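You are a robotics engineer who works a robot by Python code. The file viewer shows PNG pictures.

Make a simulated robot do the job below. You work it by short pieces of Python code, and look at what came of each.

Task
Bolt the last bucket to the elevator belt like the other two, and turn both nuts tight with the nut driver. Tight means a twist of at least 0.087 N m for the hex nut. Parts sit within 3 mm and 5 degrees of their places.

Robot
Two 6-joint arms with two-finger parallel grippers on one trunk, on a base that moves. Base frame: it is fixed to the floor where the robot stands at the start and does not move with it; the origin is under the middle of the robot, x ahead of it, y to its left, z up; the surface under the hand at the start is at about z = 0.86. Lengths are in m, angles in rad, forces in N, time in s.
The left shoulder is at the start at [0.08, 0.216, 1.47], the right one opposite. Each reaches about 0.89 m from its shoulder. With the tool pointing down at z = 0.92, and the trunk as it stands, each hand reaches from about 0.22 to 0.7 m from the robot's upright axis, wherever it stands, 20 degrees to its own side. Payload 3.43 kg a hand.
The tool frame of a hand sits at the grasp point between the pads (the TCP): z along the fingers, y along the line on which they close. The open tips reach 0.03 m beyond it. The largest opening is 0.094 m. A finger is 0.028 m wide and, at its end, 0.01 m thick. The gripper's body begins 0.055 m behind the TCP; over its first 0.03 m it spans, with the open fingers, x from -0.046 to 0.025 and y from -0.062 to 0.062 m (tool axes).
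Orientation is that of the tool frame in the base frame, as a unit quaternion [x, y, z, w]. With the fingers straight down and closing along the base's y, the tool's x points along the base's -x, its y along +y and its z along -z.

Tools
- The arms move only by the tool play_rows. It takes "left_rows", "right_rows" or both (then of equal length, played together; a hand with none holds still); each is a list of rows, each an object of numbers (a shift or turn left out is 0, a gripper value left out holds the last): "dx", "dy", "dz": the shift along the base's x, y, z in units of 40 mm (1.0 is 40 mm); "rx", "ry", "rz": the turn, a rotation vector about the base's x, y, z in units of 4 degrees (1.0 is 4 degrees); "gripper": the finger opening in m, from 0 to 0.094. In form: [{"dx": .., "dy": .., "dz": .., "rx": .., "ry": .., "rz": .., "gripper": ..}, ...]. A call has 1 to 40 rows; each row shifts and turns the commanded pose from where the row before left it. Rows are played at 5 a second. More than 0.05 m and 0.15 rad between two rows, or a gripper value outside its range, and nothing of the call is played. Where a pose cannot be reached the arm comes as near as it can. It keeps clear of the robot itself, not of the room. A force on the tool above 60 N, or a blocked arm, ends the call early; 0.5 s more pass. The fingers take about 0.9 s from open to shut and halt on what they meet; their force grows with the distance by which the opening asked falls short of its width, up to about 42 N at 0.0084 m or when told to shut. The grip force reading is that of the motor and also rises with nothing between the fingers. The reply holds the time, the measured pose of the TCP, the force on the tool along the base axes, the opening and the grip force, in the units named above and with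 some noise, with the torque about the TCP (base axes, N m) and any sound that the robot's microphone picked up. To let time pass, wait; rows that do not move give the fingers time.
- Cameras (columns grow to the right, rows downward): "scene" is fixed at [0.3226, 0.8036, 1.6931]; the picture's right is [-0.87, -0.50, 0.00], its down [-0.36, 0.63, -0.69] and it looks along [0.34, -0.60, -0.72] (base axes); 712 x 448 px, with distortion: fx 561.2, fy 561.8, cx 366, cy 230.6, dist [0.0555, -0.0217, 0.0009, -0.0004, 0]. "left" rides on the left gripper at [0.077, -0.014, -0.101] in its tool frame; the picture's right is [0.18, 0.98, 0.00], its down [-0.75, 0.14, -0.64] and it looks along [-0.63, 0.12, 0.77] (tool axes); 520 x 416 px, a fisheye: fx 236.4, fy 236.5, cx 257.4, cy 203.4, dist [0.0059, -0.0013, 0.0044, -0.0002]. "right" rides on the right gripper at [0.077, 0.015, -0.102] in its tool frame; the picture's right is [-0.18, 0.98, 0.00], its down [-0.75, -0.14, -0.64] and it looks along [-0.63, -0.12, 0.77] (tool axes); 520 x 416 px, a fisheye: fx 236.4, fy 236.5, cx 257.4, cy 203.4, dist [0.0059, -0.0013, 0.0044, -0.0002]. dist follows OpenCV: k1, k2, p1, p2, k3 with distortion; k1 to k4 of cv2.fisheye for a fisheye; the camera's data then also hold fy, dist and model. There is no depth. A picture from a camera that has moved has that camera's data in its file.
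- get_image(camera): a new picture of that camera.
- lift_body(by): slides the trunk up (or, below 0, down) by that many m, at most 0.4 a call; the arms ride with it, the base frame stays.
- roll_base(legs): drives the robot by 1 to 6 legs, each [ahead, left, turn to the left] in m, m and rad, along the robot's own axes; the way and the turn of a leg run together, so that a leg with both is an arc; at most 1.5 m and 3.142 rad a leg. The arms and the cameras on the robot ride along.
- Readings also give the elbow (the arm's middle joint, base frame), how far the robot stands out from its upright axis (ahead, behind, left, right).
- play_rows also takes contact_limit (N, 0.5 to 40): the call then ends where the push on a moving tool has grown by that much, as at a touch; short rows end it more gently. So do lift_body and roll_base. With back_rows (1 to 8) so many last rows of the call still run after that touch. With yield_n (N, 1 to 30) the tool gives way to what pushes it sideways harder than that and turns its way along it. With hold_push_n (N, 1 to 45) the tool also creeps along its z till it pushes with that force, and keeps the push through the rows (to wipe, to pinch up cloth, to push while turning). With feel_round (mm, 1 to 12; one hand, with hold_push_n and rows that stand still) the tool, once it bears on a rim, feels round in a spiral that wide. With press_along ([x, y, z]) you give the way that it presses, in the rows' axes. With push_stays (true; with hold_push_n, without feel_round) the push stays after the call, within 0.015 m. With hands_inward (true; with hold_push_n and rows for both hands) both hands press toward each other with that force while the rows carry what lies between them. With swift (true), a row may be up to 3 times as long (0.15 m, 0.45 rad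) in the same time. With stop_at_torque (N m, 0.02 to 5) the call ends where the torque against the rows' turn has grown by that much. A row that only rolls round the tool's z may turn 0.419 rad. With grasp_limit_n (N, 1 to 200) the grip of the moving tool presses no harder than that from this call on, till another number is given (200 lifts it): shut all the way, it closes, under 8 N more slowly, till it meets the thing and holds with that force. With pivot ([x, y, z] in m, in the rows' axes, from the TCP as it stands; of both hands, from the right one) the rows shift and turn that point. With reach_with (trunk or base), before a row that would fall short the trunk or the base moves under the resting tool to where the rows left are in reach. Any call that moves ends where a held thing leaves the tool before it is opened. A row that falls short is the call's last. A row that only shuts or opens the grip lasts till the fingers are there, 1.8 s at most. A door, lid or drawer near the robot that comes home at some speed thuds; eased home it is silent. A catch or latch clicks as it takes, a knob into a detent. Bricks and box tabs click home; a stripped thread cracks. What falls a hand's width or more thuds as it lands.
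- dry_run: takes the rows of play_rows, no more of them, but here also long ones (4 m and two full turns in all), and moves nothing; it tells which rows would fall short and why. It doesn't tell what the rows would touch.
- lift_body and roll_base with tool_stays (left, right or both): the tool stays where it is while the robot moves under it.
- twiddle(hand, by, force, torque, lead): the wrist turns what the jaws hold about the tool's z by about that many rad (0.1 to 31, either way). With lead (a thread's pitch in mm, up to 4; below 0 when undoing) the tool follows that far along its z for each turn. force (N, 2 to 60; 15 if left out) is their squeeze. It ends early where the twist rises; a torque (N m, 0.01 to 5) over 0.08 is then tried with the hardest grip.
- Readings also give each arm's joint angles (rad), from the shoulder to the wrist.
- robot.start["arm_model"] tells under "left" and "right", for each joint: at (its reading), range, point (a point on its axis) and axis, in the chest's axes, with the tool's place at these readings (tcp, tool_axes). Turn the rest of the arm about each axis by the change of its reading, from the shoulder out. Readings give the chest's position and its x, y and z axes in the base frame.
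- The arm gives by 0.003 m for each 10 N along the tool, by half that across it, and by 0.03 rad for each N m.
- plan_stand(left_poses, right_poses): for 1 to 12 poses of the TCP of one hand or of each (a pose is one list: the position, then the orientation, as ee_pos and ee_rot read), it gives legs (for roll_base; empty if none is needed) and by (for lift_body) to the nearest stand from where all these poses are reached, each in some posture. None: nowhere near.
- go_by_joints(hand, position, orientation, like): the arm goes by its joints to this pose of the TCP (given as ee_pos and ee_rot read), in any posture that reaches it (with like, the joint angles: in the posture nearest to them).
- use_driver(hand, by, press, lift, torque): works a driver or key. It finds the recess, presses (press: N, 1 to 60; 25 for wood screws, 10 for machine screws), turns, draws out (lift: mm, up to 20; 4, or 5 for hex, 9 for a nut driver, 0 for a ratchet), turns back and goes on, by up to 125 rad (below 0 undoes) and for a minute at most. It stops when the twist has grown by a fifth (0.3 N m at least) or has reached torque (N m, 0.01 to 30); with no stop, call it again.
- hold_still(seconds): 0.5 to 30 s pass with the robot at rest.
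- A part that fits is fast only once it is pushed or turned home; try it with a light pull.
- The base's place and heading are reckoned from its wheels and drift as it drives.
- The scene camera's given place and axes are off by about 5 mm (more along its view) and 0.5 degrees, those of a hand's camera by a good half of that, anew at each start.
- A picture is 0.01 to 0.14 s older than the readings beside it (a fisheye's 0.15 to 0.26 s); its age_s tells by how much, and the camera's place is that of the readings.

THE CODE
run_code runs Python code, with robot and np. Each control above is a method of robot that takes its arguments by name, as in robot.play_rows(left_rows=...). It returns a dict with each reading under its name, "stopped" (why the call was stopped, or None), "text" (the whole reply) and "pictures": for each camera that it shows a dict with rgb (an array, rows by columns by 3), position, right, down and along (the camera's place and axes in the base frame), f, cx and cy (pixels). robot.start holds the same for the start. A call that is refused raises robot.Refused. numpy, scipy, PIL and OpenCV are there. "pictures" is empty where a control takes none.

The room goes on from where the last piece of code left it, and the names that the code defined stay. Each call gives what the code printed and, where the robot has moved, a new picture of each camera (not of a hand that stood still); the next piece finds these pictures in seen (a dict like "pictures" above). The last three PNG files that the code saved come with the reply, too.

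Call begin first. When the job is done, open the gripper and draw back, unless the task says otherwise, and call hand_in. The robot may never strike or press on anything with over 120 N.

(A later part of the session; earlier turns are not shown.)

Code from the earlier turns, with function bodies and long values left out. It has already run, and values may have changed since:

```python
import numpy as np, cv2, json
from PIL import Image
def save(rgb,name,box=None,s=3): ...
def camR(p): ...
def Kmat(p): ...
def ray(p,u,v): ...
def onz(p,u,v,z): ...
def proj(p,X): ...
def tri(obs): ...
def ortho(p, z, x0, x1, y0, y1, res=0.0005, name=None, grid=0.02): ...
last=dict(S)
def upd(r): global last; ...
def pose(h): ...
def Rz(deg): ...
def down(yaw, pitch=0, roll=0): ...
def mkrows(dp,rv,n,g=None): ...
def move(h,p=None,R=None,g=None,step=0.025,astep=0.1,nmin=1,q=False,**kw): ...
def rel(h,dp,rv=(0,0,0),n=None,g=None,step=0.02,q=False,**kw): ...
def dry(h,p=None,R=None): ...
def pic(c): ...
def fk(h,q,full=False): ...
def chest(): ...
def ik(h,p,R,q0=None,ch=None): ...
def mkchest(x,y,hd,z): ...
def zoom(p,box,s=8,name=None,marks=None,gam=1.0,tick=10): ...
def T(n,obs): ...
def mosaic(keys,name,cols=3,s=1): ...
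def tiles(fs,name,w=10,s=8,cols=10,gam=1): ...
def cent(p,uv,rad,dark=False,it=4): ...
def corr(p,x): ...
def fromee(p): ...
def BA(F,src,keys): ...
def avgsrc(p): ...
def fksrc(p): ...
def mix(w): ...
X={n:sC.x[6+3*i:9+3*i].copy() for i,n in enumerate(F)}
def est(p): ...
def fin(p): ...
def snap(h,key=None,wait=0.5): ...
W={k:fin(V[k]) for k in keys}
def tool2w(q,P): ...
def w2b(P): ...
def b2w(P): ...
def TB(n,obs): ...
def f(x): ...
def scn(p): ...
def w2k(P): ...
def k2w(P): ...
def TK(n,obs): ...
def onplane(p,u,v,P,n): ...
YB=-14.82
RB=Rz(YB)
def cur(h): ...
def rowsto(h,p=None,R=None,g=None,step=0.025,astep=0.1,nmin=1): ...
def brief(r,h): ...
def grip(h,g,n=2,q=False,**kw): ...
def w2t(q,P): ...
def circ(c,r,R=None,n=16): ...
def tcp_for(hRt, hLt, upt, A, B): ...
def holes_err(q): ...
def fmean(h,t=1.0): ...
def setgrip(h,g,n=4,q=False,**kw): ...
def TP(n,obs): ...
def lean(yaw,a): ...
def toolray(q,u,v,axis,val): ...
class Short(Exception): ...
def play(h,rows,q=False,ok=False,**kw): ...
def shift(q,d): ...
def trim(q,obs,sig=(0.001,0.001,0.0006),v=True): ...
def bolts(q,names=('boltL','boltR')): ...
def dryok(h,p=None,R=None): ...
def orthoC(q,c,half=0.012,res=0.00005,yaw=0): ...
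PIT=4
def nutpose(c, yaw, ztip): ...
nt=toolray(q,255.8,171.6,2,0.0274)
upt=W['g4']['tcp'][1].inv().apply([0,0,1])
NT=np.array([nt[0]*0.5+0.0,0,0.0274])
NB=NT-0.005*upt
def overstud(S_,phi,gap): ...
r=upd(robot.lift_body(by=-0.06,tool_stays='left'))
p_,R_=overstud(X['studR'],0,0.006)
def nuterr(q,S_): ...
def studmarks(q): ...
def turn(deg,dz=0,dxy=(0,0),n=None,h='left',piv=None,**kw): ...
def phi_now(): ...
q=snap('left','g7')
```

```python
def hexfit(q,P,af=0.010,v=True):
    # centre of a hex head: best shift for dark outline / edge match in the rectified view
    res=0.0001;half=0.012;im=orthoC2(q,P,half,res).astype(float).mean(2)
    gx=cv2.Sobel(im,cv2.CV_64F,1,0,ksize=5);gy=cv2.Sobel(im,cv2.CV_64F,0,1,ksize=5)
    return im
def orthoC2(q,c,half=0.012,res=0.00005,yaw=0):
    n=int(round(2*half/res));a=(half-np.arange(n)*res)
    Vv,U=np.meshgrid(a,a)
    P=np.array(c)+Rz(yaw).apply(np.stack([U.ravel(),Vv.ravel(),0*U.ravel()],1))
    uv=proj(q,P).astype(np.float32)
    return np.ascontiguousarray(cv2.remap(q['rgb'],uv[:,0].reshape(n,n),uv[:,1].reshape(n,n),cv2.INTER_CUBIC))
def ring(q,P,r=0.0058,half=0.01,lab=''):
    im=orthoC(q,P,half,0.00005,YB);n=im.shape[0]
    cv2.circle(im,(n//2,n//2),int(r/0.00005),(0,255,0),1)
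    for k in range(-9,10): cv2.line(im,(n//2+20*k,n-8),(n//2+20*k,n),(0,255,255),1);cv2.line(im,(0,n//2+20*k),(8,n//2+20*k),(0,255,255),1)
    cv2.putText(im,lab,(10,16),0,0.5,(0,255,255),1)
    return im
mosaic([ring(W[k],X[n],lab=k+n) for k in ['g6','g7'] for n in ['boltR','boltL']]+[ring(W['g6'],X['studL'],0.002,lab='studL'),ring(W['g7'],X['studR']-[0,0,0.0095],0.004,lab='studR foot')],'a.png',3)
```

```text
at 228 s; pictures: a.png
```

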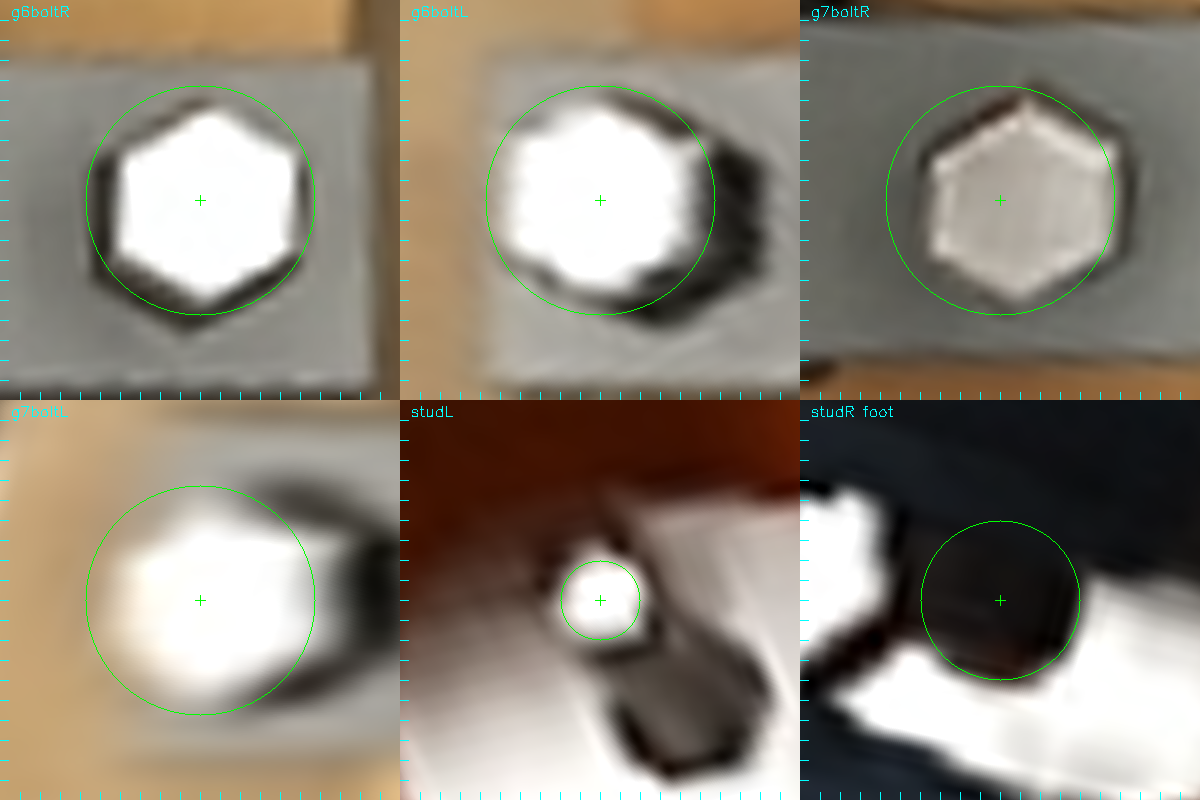

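```python
rel('left',RB.apply([0.0008,-0.0003,0]),n=1)
r=rel('left',[0,0,-0.007],n=12,contact_limit=2.5,ok=True)
q=snap('left','g8',1.0);nuterr(q,X['studR'])
mosaic([ring(q,X['boltR']),ring(q,X['boltL']),zoom(q,(236,145,276,185),10,gam=0.5)],'a.png',3)
```

```text
left t228.9 pos [0.642  0.4141 0.9288] z [ 0.039  0.046 -0.998] y [-0.764  0.646  0.   ] F [0.7, -0.7, 1.1] T [-0.03, 0.01, 0.03] op 0.0092 gf 24.4 stop: None
left t232.0 pos [0.6418 0.4138 0.9217] z [ 0.038  0.046 -0.998] y [-0.764  0.646  0.   ] F [-0.9, -1.3, -1.3] T [-0.03, 0.0, -0.02] op 0.0092 gf 24.0 stop: stopped in row 12 (left hand): the force on the tool changed by as much as was asked; the commanded pose now lies on the row's line, as far along as the tool got
   >> stopped in row 12 (left hand): the force on the tool changed by as much as was asked; the commanded pose now lies on the row's line, as far along as the tool got
nut bottom - stud tip (mm) [-0.6207 -0.4722 -4.7153] F [-1.6336 -0.9805 -1.83  ] T [-0.04, 0.02, -0.01]
at 233 s; pictures: scene, left, a.png
```

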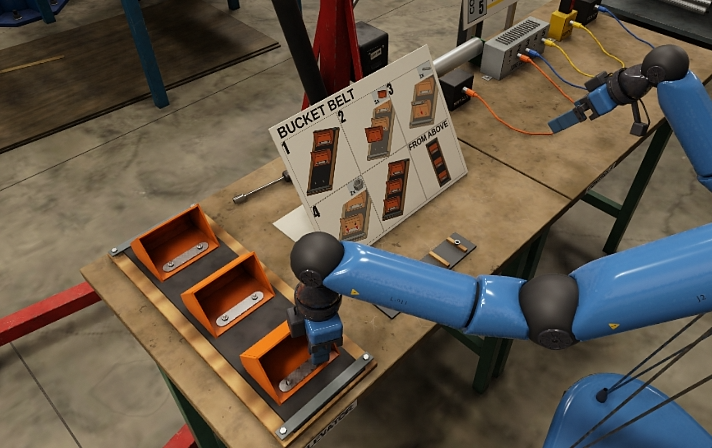

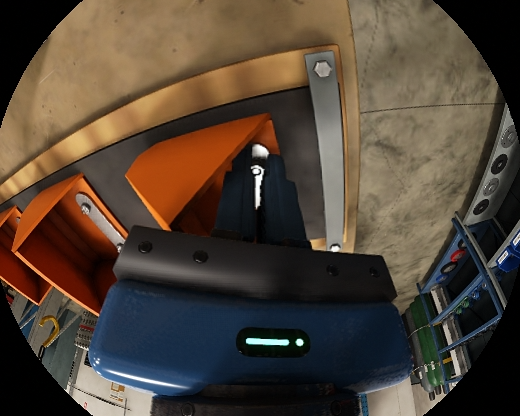

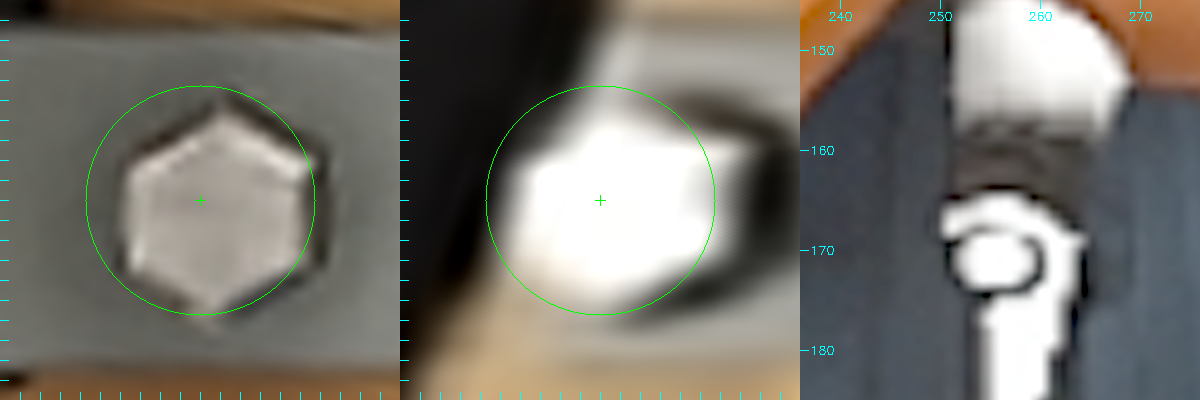

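```python
def st(S_,t=0.8,lab=''):
    f_=RB.inv().apply(fmean('left',t));p_,R_=cur('left')
    print(lab,'F',f_.round(2),'T',last['left_wrist_torque'],'nut',(RB.inv().apply(p_+R_.apply(NB)-S_)*1000).round(2),'phi %.1f'%phi_now(),'op',last['left_opening'],last['left_gripper_force']);return f_
st(X['studR'])
rel('left',RB.apply([-0.0003,-0.0002,-0.0005]),n=1,q=True);f_=st(X['studR'])
for i in range(3):
    if f_[2]>2: break
    rel('left',[0,0,-0.0005],n=1,q=True);f_=st(X['studR'])
q=snap('left','g9')
zoom(q,(226,135,286,195),12,'a.png',gam=0.6)
```

```text
F [-1.98 -0.98 -1.87] T [0.01, 0.07, 0.02] nut [-0.5  -1.   -4.97] phi 64.6 op 0.0092 24.6
 F [-0.93 -0.74 -0.01] T [-0.02, -0.01, 0.01] nut [-0.28 -0.89 -4.94] phi 64.6 op 0.0092 24.7
 F [-0.85 -0.18  0.5 ] T [0.0, 0.01, 0.0] nut [-0.28 -0.89 -4.94] phi 64.6 op 0.0092 24.6
 F [1.69 1.53 2.57] T [0.04, -0.03, 0.0] nut [-0.46 -0.71 -5.11] phi 65.0 op 0.0092 24.7
at 238 s; pictures: scene, a.png
```

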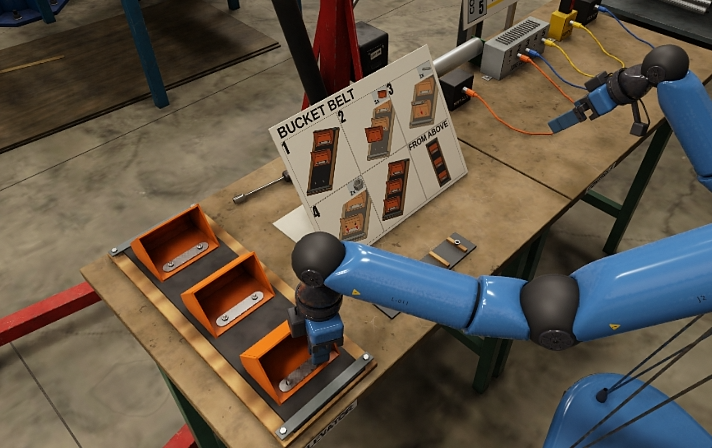

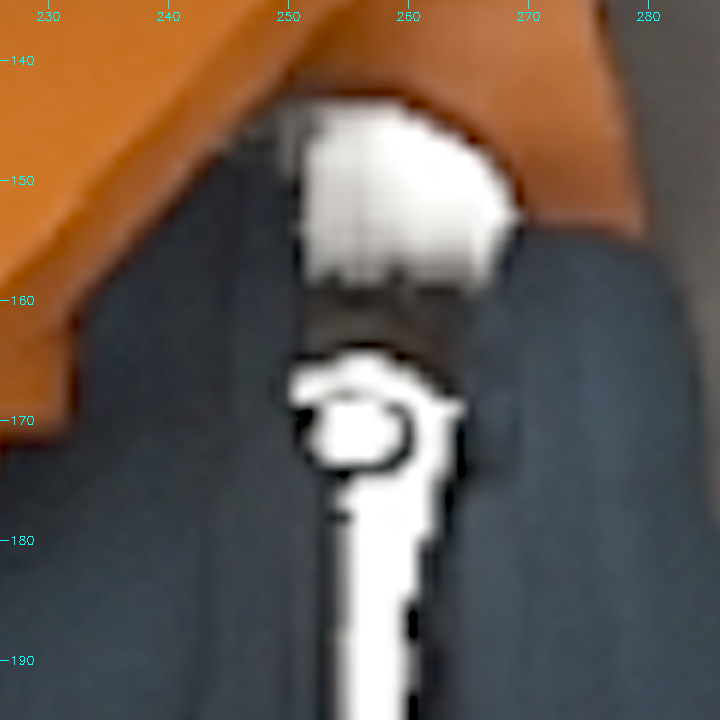

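```python
r=turn(-40,dz=-0.0001,n=6,contact_limit=8,ok=True);st(X['studR'])
if not r['stopped']:
    r=turn(-40,dz=-0.0001,n=6,contact_limit=8,ok=True);st(X['studR'])
if not r['stopped']:
    r=turn(-35,dz=-0.0001,n=5,contact_limit=8,ok=True);st(X['studR'])
q=snap('left','g10')
zoom(q,(206,115,316,205),9,'a.png',gam=0.6)
```

```text
left t239.2 pos [0.6411 0.415  0.9223] z [ 0.071  0.013 -0.997] y [-0.176  0.984 -0.   ] F [1.5, 2.0, 3.0] T [0.04, -0.04, -0.01] op 0.0092 gf 24.8 stop: None
 F [1.45 1.95 2.77] T [0.09, -0.09, -0.02] nut [-0.2  -0.51 -4.31] phi 24.9 op 0.0092 24.8
left t241.6 pos [0.6415 0.4162 0.9218] z [ 0.063 -0.03  -0.998] y [0.497 0.868 0.005] F [1.4, 1.1, 3.3] T [0.01, -0.03, -0.06] op 0.0092 gf 24.8 stop: None
 F [1.27 1.92 2.75] T [0.02, -0.06, -0.01] nut [-0.14 -0.51 -4.92] phi -15.0 op 0.0092 24.5
left t243.8 pos [0.6417 0.4175 0.9212] z [ 0.034 -0.056 -0.998] y [0.905 0.425 0.007] F [1.1, 1.1, 3.1] T [0.06, 0.03, -0.01] op 0.0092 gf 24.1 stop: None
 F [1.15 1.72 1.8 ] T [0.04, -0.05, -0.01] nut [-0.72  0.14 -5.11] phi -50.2 op 0.0092 24.9
at 245 s; pictures: scene, left, a.png
```

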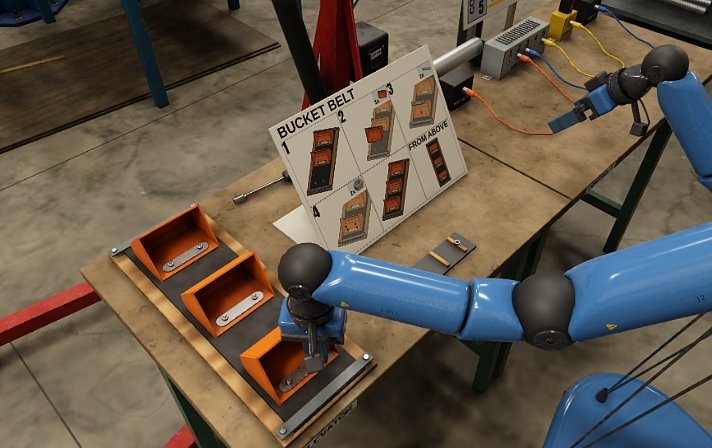

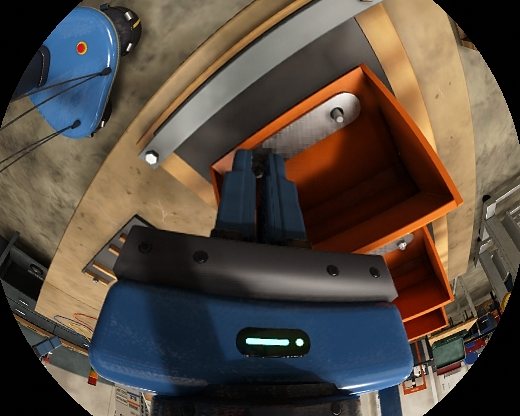

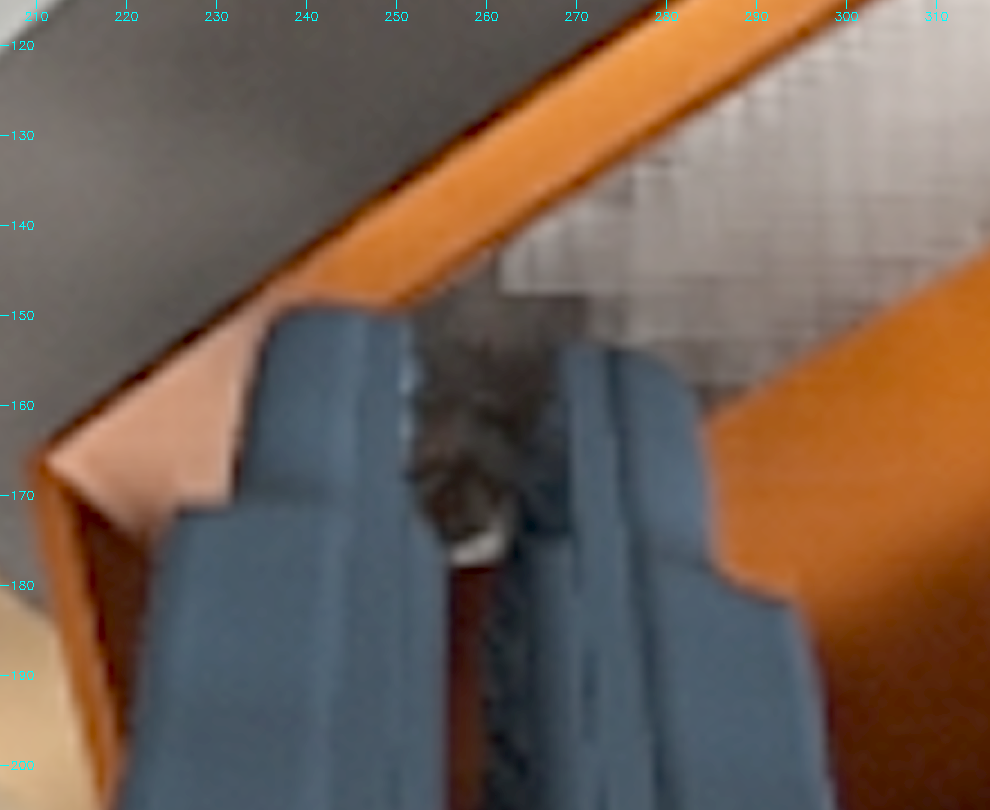

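```python
turn(20,dxy=RB.apply([0.0002,0.0003,0])[:2],n=3,q=True);st(X['studR'])
rel('left',[0,0,0.0016],n=2,q=True);st(X['studR'],lab='pull')
rel('left',[0,0,-0.0012],n=2,q=True);st(X['studR'],lab='back')
def stroke(S_,chk=False):
    setgrip('left',0.0145,3,q=True)
    if chk: st(S_,lab='open')
    turn(60,n=6,q=True,contact_limit=5)
    if chk: st(S_,lab='back')
    setgrip('left',0.0,4,q=True,grasp_limit_n=20)
    if chk: st(S_,lab='shut')
    turn(-60,dz=-0.00017,n=6,q=True,contact_limit=8)
    return st(S_,lab='turned')
stroke(X['studR'],True)
q=snap('left','g11')
zoom(q,(206,115,316,205),9,'a.png',gam=0.6)
```

```text
F [-0.24  0.52  1.45] T [-0.03, 0.04, -0.01] nut [-0.67  0.38 -4.84] phi -30.0 op 0.0092 24.8
pull F [-0.79 -1.01 -3.83] T [-0.03, 0.03, 0.0] nut [-0.41 -0.21 -4.72] phi -30.1 op 0.0092 24.6
back F [-1.12 -1.   -2.36] T [-0.03, 0.06, 0.01] nut [-0.43 -0.26 -4.9 ] phi -30.1 op 0.0092 24.6
open F [ 0.35 -0.16 -0.02] T [-0.05, -0.03, 0.01] nut [ 0.   -0.59 -4.33] phi -30.1 op 0.0144 0.0
back F [ 0.15  0.33 -0.16] T [-0.02, 0.01, -0.01] nut [-0.9   0.48 -5.08] phi 29.9 op 0.0144 0.0
shut F [-0.1  -1.66 -0.09] T [-0.04, 0.01, -0.02] nut [ 0.25  0.08 -4.37] phi 29.8 op 0.0093 20.0
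turned F [ 0.88 -2.64 -0.03] T [-0.09, 0.03, -0.03] nut [ 0.04 -0.81 -5.25] phi -30.3 op 0.0093 19.7
at 260 s; pictures: scene, left, a.png
```

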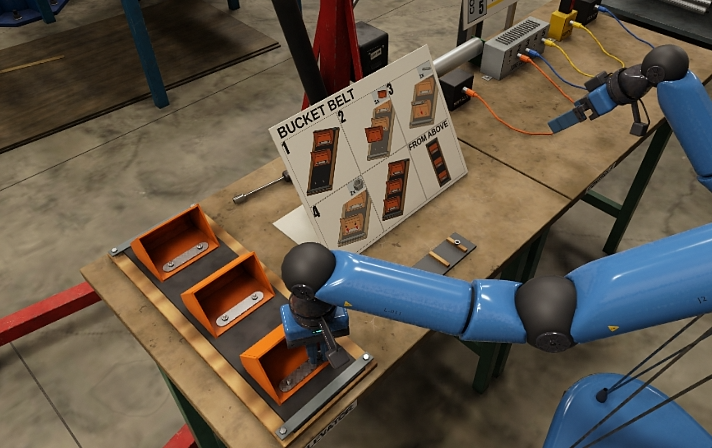

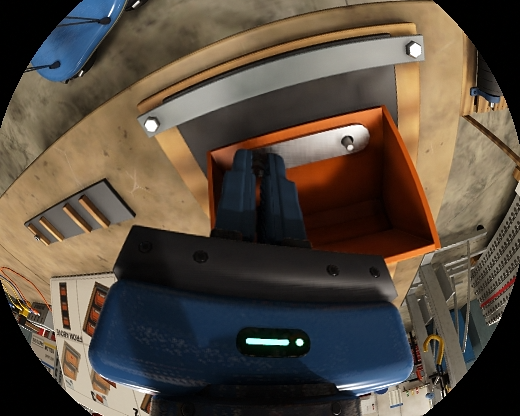

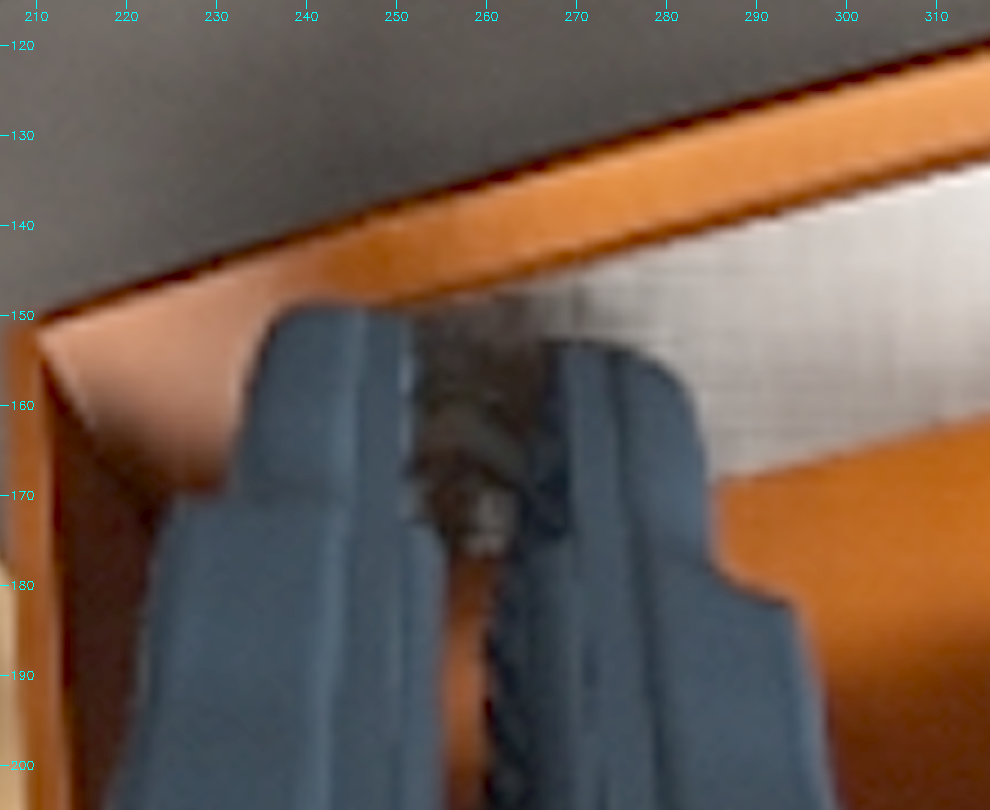

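```python
rel('left',RB.apply([0.0,-0.0003,0]),n=1,q=True)
for i in range(6):
    f_=stroke(X['studR'])
    d=np.clip(f_[:2]/6.7e3*0.6,-0.0004,0.0004)
    if np.linalg.norm(f_[:2])>1.5: rel('left',RB.apply([d[0],d[1],0]),n=1,q=True)
turn(0.1,n=1,q=True)
setgrip('left',0.0145,3,q=True)
turn(30,n=4,q=True,contact_limit=5)
p_,R_=cur('left')
rel('left',R_.apply([0,0,-0.015]),n=4,contact_limit=5)
rel('left',RB.apply([-0.02,0,0.04]),n=5,contact_limit=6)
move('left',b2w([-0.04,0,0.97]),down(YB,25),g=0.094)
q=snap('left','g12')
zoom(q,(180,100,330,190),9,'a.png',gam=0.8,marks=studmarks(q))
```

```text
turned F [ 0.89 -2.18 -0.13] T [-0.03, -0.04, 0.0] nut [-0.41 -0.25 -4.51] phi -30.2 op 0.0095 17.1
turned F [1.05 1.53 0.23] T [0.03, -0.05, -0.04] nut [-0.64 -0.32 -5.22] phi -30.1 op 0.0093 20.1
turned F [0.52 0.8  0.32] T [0.02, -0.06, 0.01] nut [-0.26 -0.17 -4.93] phi -30.1 op 0.0097 17.1
turned F [-1.05 -1.11  0.05] T [0.01, 0.04, 0.0] nut [-0.11 -0.5  -4.87] phi -30.1 op 0.0094 19.4
turned F [-0.36  0.36  3.22] T [-0.01, 0.01, 0.02] nut [ 0.04 -0.84 -4.77] phi -30.5 op 0.0095 19.3
turned F [ 1.57  1.85 -0.11] T [0.01, -0.02, 0.0] nut [ 0.83 -1.1  -6.  ] phi -29.8 op 0.009 19.4
left t309.1 pos [0.6402 0.4142 0.9358] z [ 0.067 -0.019 -0.998] y [ 0.259  0.966 -0.001] F [0.3, 0.7, -0.2] T [-0.02, 0.0, -0.03] op 0.0143 gf 0.0 stop: None
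left t311.3 pos [0.62   0.4198 0.9778] z [ 0.07  -0.018 -0.997] y [0.259 0.966 0.   ] F [0.5, -0.6, -0.4] T [0.0, -0.02, 0.03] op 0.0143 gf 0.1 stop: None
left t312.8 pos [0.6126 0.4572 0.9688] z [ 0.403 -0.106 -0.909] y [0.254 0.967 0.   ] F [-1.0, 0.2, -0.9] T [0.03, 0.02, 0.0] op 0.0942 gf 0.1 stop: None
at 313 s; pictures: scene, left, a.png
```

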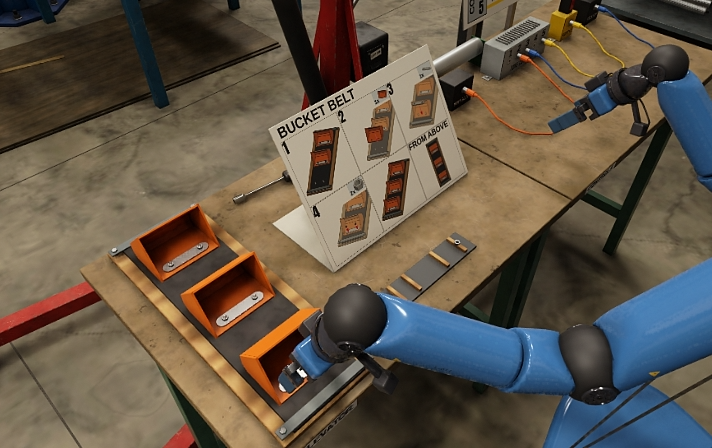

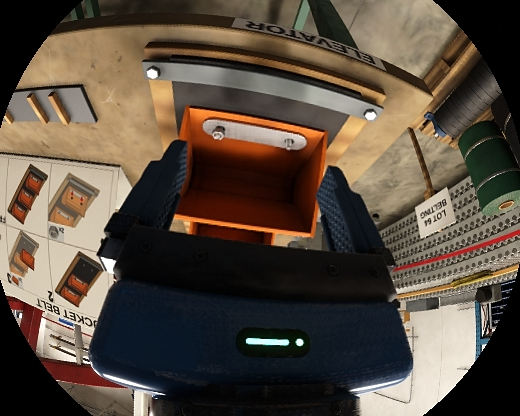

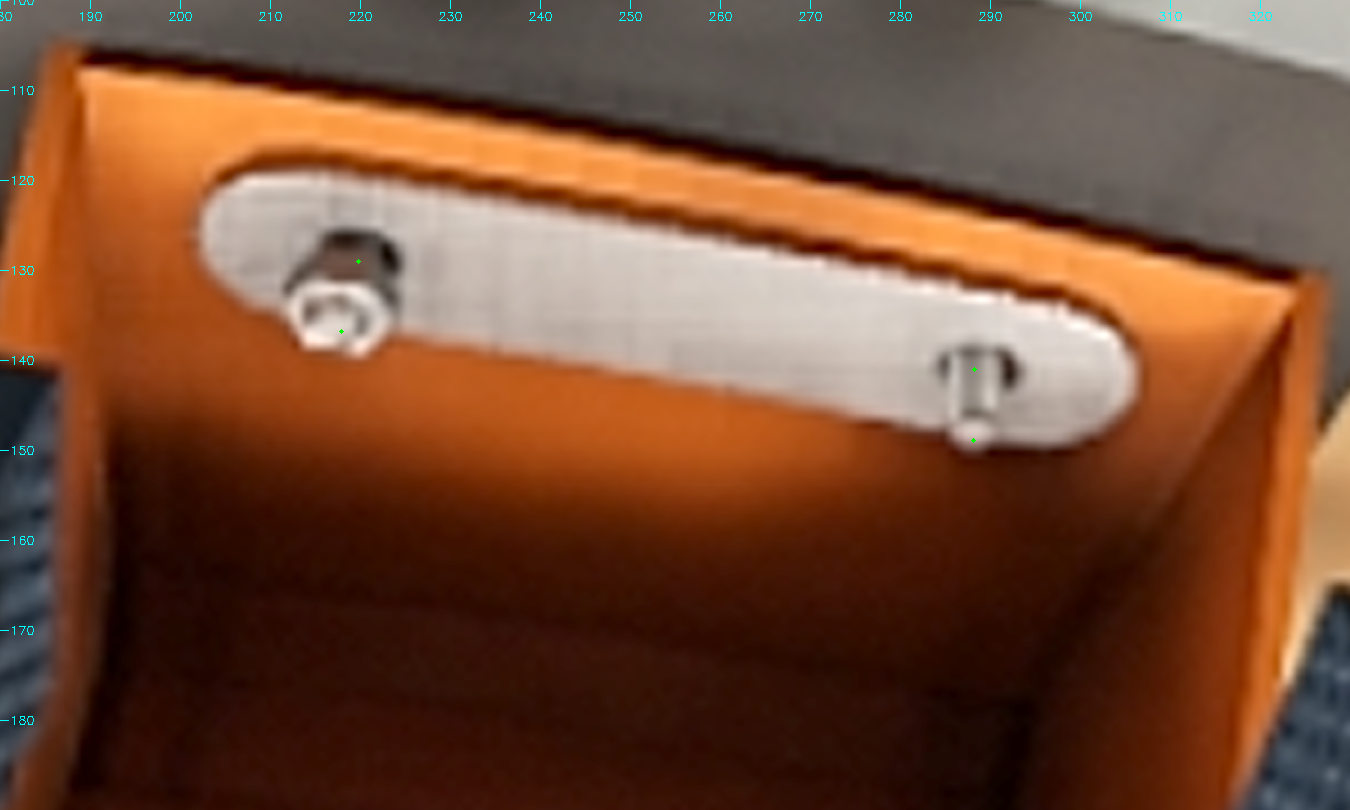

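```python
move('left',[0.56,0.30,0.98],down(YB,22),g=0.018)
r=upd(robot.lift_body(by=0.06,tool_stays='left'));brief(r,'left')
pN,RN=nutpose(X['nutA'],YB-30,0.8751)
move('left',pN+[0,0,0.04],RN,step=0.02)
move('left',pN+[0,0,0.005],RN,step=0.008)
q=snap('left','h0');print('nut in tool',w2t(q,X['nutA'])*1000)
mosaic([zoom(q,(226,140,286,200),10,gam=0.7,marks=proj(q,[X['nutA']])),orthoC(q,X['nutA'],0.015,yaw=YB)],'a.png',2)
```

```text
left t315.1 pos [0.5606 0.3002 0.9805] z [ 0.357 -0.097 -0.929] y [ 0.258  0.966 -0.002] F [0.5, -0.1, 0.3] T [-0.01, 0.04, 0.03] op 0.0549 gf 0.3 stop: None
left t317.0 pos [0.5612 0.3016 0.9794] z [ 0.362 -0.098 -0.927] y [ 0.258  0.966 -0.002] F [-0.3, -1.2, -0.3] T [-0.01, -0.01, 0.0] op 0.0181 gf 0.0 stop: None
left t320.1 pos [0.5496 0.054  0.9459] z [ 0.049 -0.049 -0.998] y [ 0.706  0.709 -0.   ] F [-0.6, 0.4, -0.1] T [0.0, 0.03, 0.0] op 0.0181 gf 0.1 stop: None
left t321.4 pos [0.5513 0.0577 0.9095] z [ 0.047 -0.048 -0.998] y [ 0.706  0.708 -0.001] F [0.4, -0.3, 0.1] T [0.02, 0.03, 0.06] op 0.0181 gf 0.1 stop: None
nut in tool [-0.5145 -2.2664 32.3302]
at 322 s; pictures: scene, right, left, a.png
```

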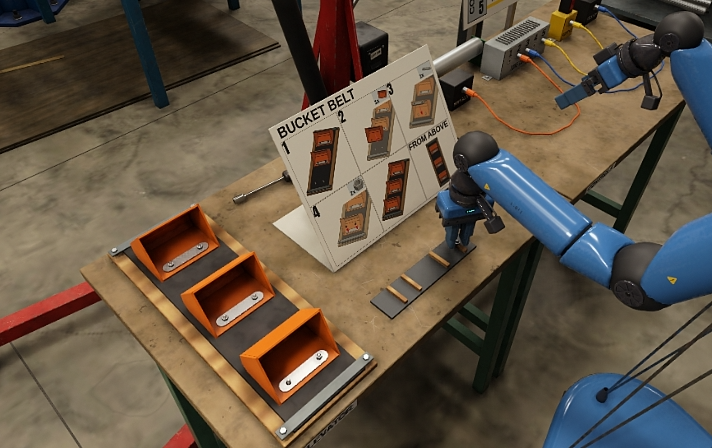

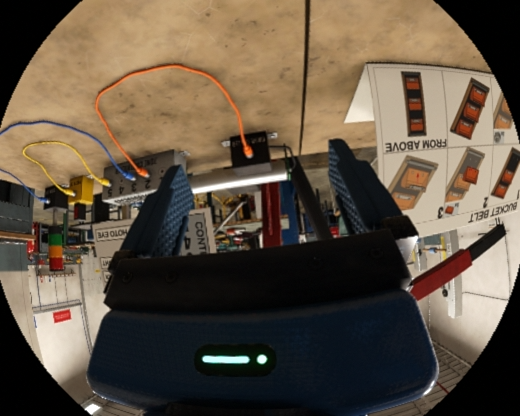

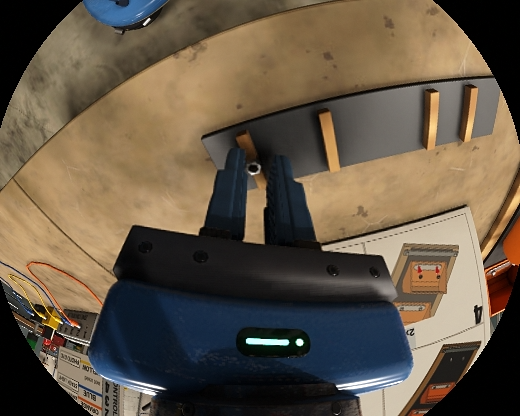

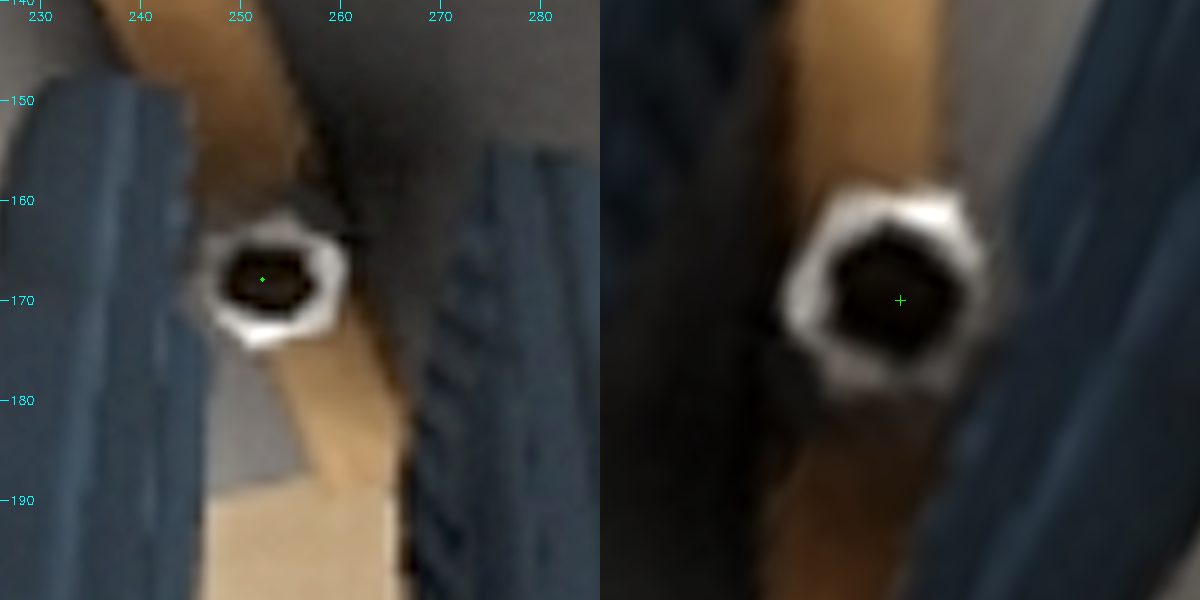

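```python
Pn=onz(q,253.0,167.9,0.878);e=w2t(q,Pn);print(e*1000)
rel('left',q['tcp'][1].apply([e[0]+0.0003,e[1],0])*[1,1,0],n=2)
r=rel('left',[0,0,-0.008],n=12,contact_limit=2,ok=True)
q=snap('left','h1');print('tip z',tool2w(q,[0,0,0.03])[2],'F',last['left_mean force'],'nut in tool',w2t(q,X['nutA'])*1000)
assert tool2w(q,[0,0,0.03])[2]<0.8762
setgrip('left',0.0,5,grasp_limit_n=20)
q=snap('left','h2');print('tip z',tool2w(q,[0,0,0.03])[2],'F',last['left_mean force'],'nut in tool',w2t(q,X['nutA'])*1000)
rel('left',[0,0,0.02],n=5)
q=snap('left','h3')
Image.fromarray(np.hstack([zoom(W[k],(235,140,280,200),10,gam=0.6) for k in ['h1','h2','h3']])).save('a.png')
```

```text
[-0.249  -1.7398 32.1303]
left t322.6 pos [0.5511 0.0563 0.9114] z [ 0.049 -0.051 -0.997] y [ 0.706  0.708 -0.002] F [0.3, 1.1, -0.7] T [0.01, 0.0, 0.0] op 0.0181 gf 0.1 stop: None
left t324.9 pos [0.5509 0.0558 0.9057] z [ 0.048 -0.049 -0.998] y [ 0.706  0.708 -0.001] F [0.7, 0.6, 1.1] T [-0.01, 0.02, 0.02] op 0.0181 gf 0.1 stop: stopped in row 9 (left hand): the force on the tool changed by as much as was asked; the commanded pose now lies on the row's line, as far along as the tool got
   >> stopped in row 9 (left hand): the force on the tool changed by as much as was asked; the commanded pose now lies on the row's line, as far along as the tool got
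tip z 0.8756824454581452 F [-0.89, 0.34, 0.7] nut in tool [-0.2491  0.1822 27.8747]
left t327.4 pos [0.5512 0.0557 0.9057] z [ 0.051 -0.046 -0.998] y [0.701 0.713 0.003] F [-0.14, -0.03, 0.87] T [0.03, -0.05, 0.0] op 0.0094 gf 22.5 stop: None
tip z 0.875637528143414 F [-0.42, -0.14, 1.11] nut in tool [ 0.2145 -0.5942 27.7952]
left t329.3 pos [0.5507 0.0555 0.9253] z [ 0.051 -0.046 -0.998] y [0.701 0.713 0.003] F [0.8, -0.7, 0.3] T [-0.02, 0.0, 0.04] op 0.0094 gf 22.2 stop: None
at 330 s; pictures: scene, left, a.png
```

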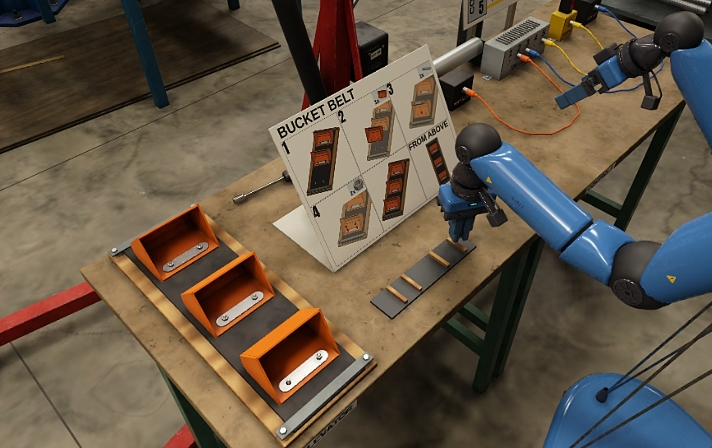

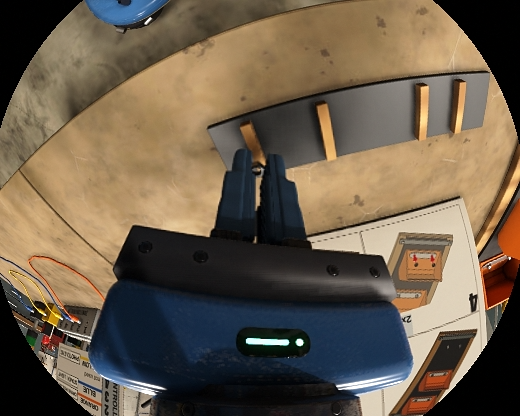

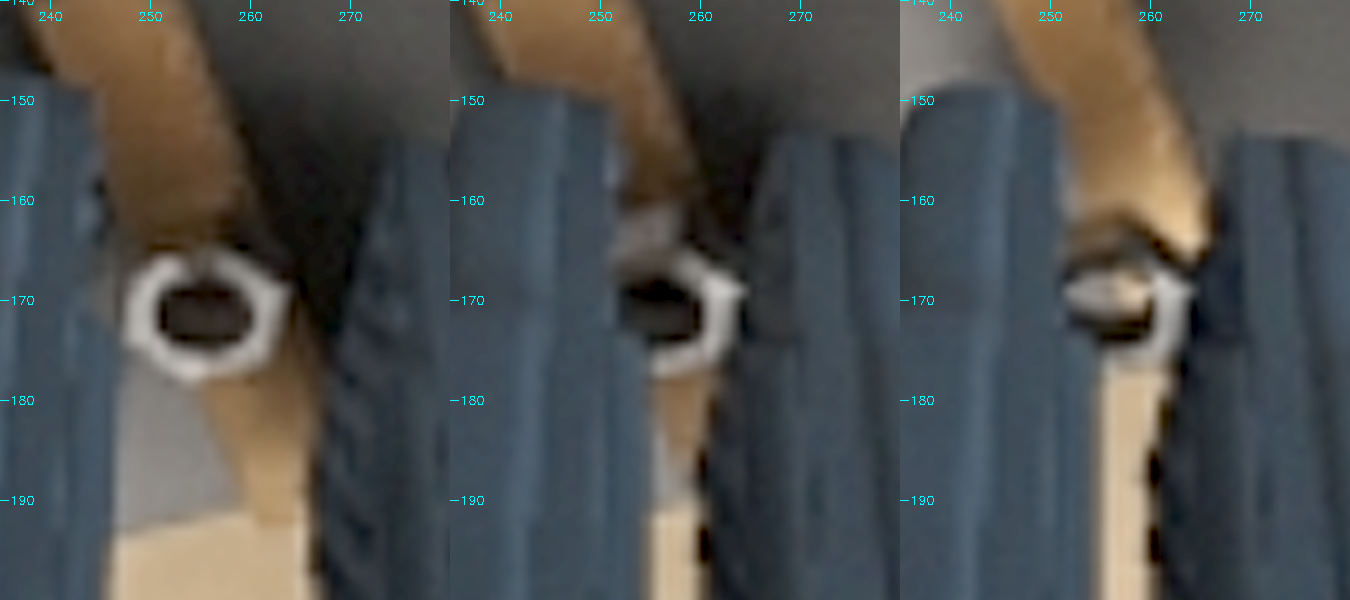

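```python
q=W['h3']
nt=toolray(q,255.8,171.2,2,0.0274);print(nt*1000)
upt=W['h2']['tcp'][1].inv().apply([0,0,1]);print(upt)
NT=np.array([nt[0],0,0.0274]);NB=NT-0.005*upt
rel('left',[0,0,0.05],n=4)
move('left',b2w([-0.075,0.0,0.98]),down(YB,10),step=0.02)
r=upd(robot.lift_body(by=-0.07,tool_stays='left'));brief(r,'left');brief(r,'right')
p_,R_=overstud(X['studL'],0,0.03)
move('left',p_+RB.apply([-0.012,0,0]),R_,step=0.012)
p_,R_=overstud(X['studL'],0,0.005)
move('left',p_,R_,step=0.005,contact_limit=4)
q=snap('left','h4');nuterr(q,X['studL']);print(last['left_joint angles'])
turn(55,dz=-0.002,contact_limit=3)
q=snap('left','h5');nuterr(q,X['studL']);print(last['left_joint angles'])
mosaic([ring(W[k],X[n],lab=k+n) for k in ['h4','h5'] for n in ['boltR','boltL']]+[zoom(W[k],(236,145,276,185),10,gam=0.5,marks=studmarks(W[k])) for k in ['h4','h5']],'a.png',3)
```

```text
[ 0.4192  0.091  27.4   ]
[-0.0689  0.0041 -0.9976]
left t331.0 pos [0.5503 0.0559 0.9748] z [ 0.053 -0.047 -0.997] y [0.701 0.713 0.004] F [-0.6, 0.3, -0.7] T [0.02, 0.01, -0.01] op 0.0094 gf 21.9 stop: None
left t335.7 pos [0.5793 0.4654 0.9791] z [ 0.168 -0.046 -0.985] y [ 0.26   0.966 -0.   ] F [-0.8, 0.3, -0.9] T [0.0, 0.05, 0.0] op 0.0094 gf 22.2 stop: None
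left t337.4 pos [0.5797 0.4646 0.9792] z [ 0.167 -0.044 -0.985] y [0.26  0.966 0.001] F [0.5, 0.4, -0.9] T [-0.01, -0.01, 0.0] op 0.0094 gf 21.7 stop: None
right t337.4 pos [ 0.4503 -0.3009  1.0003] z [ 0.619 -0.164 -0.768] y [ 0.256  0.967 -0.001] F [0.0, 0.0, 1.4] T [0.01, -0.01, 0.02] op 0.0938 gf 0.1 stop: None
left t339.4 pos [0.6477 0.4805 0.9582] z [ 0.067 -0.025 -0.997] y [ 0.255  0.967 -0.007] F [0.7, 0.7, 0.5] T [-0.05, 0.02, 0.0] op 0.0094 gf 21.9 stop: None
left t341.1 pos [0.6583 0.479  0.9317] z [ 0.07  -0.013 -0.997] y [0.256 0.967 0.005] F [-0.7, 0.3, 0.5] T [0.02, 0.03, 0.03] op 0.0094 gf 21.6 stop: None
nut bottom - stud tip (mm) [-0.2828  1.491   4.3567] F [-0.3494  0.1868 -0.01  ] T [0.0, 0.05, 0.02]
[0.44, 0.885, 0.0, 0.812, 0.042, -1.639, -0.695]
left t343.6 pos [0.6591 0.4771 0.9295] z [ 0.049  0.047 -0.998] y [-0.645  0.764  0.005] F [-0.5, 0.8, 0.0] T [0.02, 0.0, -0.03] op 0.0094 gf 21.6 stop: None
nut bottom - stud tip (mm) [0.1822 1.1641 2.5594] F [-0.6142 -0.1418  0.02  ] T [-0.03, 0.01, 0.01]
[0.417, 0.878, 0.0, 0.82, -0.023, -1.634, 0.279]
at 344 s; pictures: scene, right, left, a.png
```

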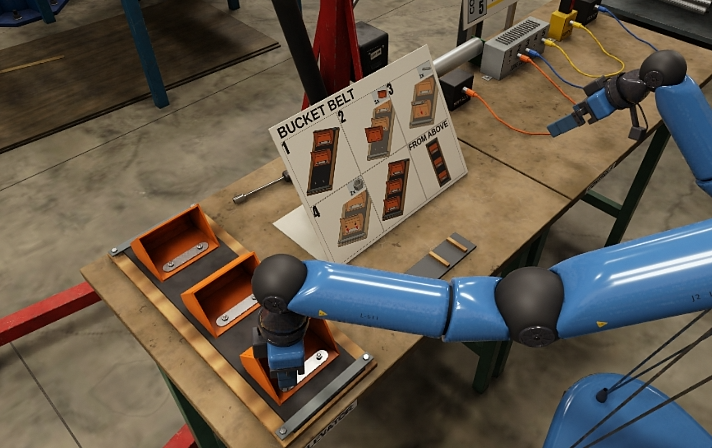

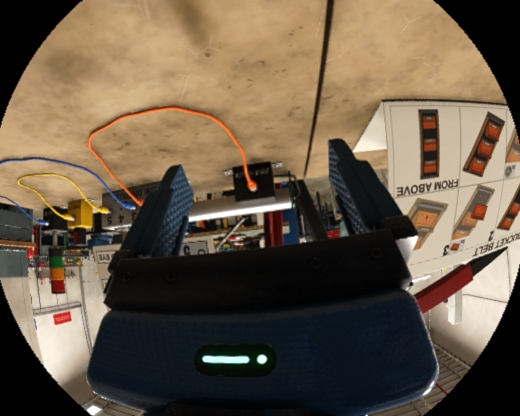

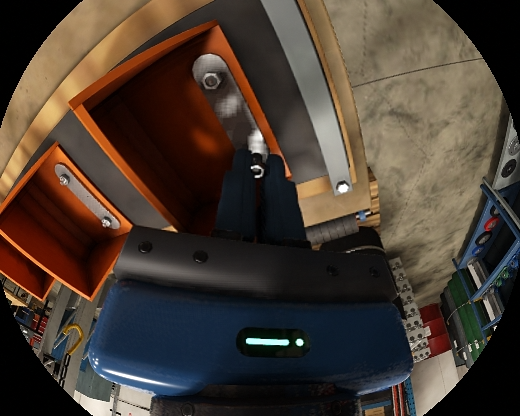

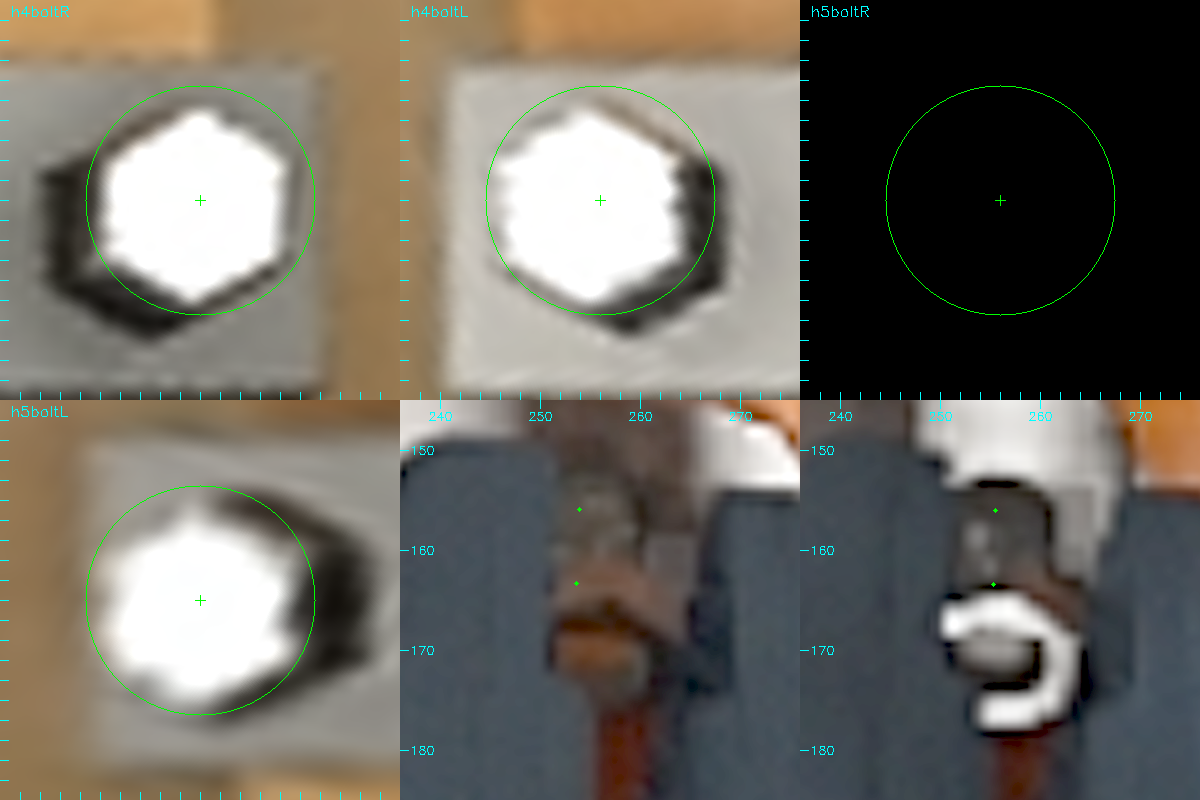

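```python
rel('left',RB.apply([-0.0005,-0.0011,0]),n=1,q=True);st(X['studL'])
r=rel('left',[0,0,-0.0085],n=14,contact_limit=3,ok=True)
st(X['studL'])
q=snap('left','h6');nuterr(q,X['studL'])
mosaic([ring(q,X['boltL']),zoom(q,(236,145,276,185),10,gam=0.5)],'a.png',2)
```

```text
F [-0.02  0.26 -0.12] T [-0.03, 0.0, 0.02] nut [-0.68 -1.16  2.4 ] phi 54.7 op 0.0094 21.6
left t348.4 pos [0.6591 0.4758 0.9222] z [ 0.051  0.048 -0.998] y [-0.649  0.76   0.003] F [0.2, 0.3, 2.2] T [-0.01, -0.02, 0.01] op 0.0094 gf 21.7 stop: None
 F [-0.42 -0.44  2.36] T [-0.01, 0.02, -0.02] nut [ 0.19 -0.7  -5.11] phi 55.3 op 0.0094 21.8
nut bottom - stud tip (mm) [-0.1113 -0.5484 -5.0315] F [-0.6446 -0.2223  2.43  ] T [-0.01, 0.02, 0.03]
at 350 s; pictures: scene, left, a.png
```

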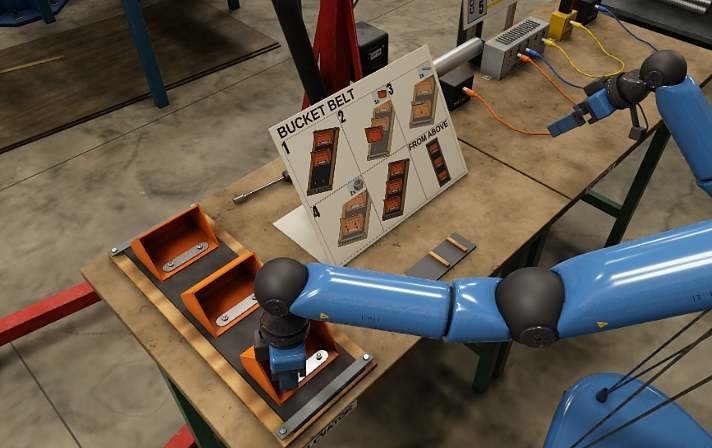

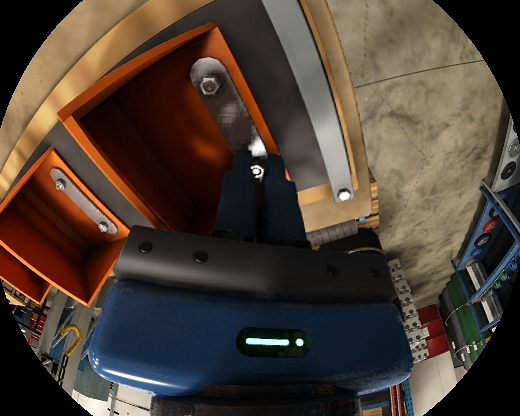

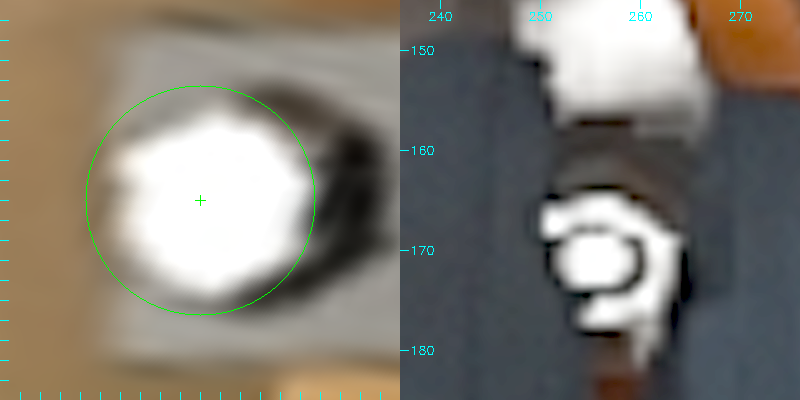

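```python
SL=X['studL']
turn(-45,dz=-0.00012,n=6,contact_limit=8,q=True);st(SL)
turn(-40,dz=-0.00012,n=6,contact_limit=8,q=True);st(SL)
rel('left',[0,0,0.0018],n=2,q=True);f_=st(SL,lab='pull')
rel('left',[0,0,-0.0013],n=2,q=True);st(SL,lab='back')
assert f_[2]<-1.5
for i in range(7):
    f_=stroke(SL)
    d=np.clip(f_[:2]/6.7e3*0.6,-0.0004,0.0004)
    if np.linalg.norm(f_[:2])>1.5: rel('left',RB.apply([d[0],d[1],0]),n=1,q=True)
setgrip('left',0.0145,3,q=True)
turn(30,n=4,q=True,contact_limit=5)
p_,R_=cur('left')
rel('left',R_.apply([0,0,-0.015]),n=4,contact_limit=5)
rel('left',RB.apply([-0.02,0,0.04]),n=5,contact_limit=6)
move('left',b2w([-0.04,0,0.97]),down(YB,25),g=0.094)
q=snap('left','h7',1.0)
zoom(q,(180,100,330,190),9,'a.png',gam=0.8,marks=studmarks(q))
```

```text
F [0.67 2.03 2.96] T [0.03, -0.05, 0.02] nut [-0.81  0.26 -5.19] phi 10.0 op 0.0094 21.5
 F [1.87 1.32 3.19] T [0.01, -0.05, 0.0] nut [ 0.01  0.77 -4.27] phi -30.0 op 0.009 21.8
pull F [ 1.56  1.23 -0.5 ] T [0.02, -0.07, 0.0] nut [ 0.13 -0.15 -4.18] phi -29.9 op 0.009 22.1
back F [1.41 1.77 1.3 ] T [0.03, -0.05, -0.01] nut [-0.09 -0.38 -4.62] phi -29.9 op 0.009 22.1
Traceback (most recent call last):
  File "code61", line 7, in <module>
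    assert f_[2]<-1.5
           ^^^^^^^^^^
AssertionError
at 357 s; pictures: scene, left
```

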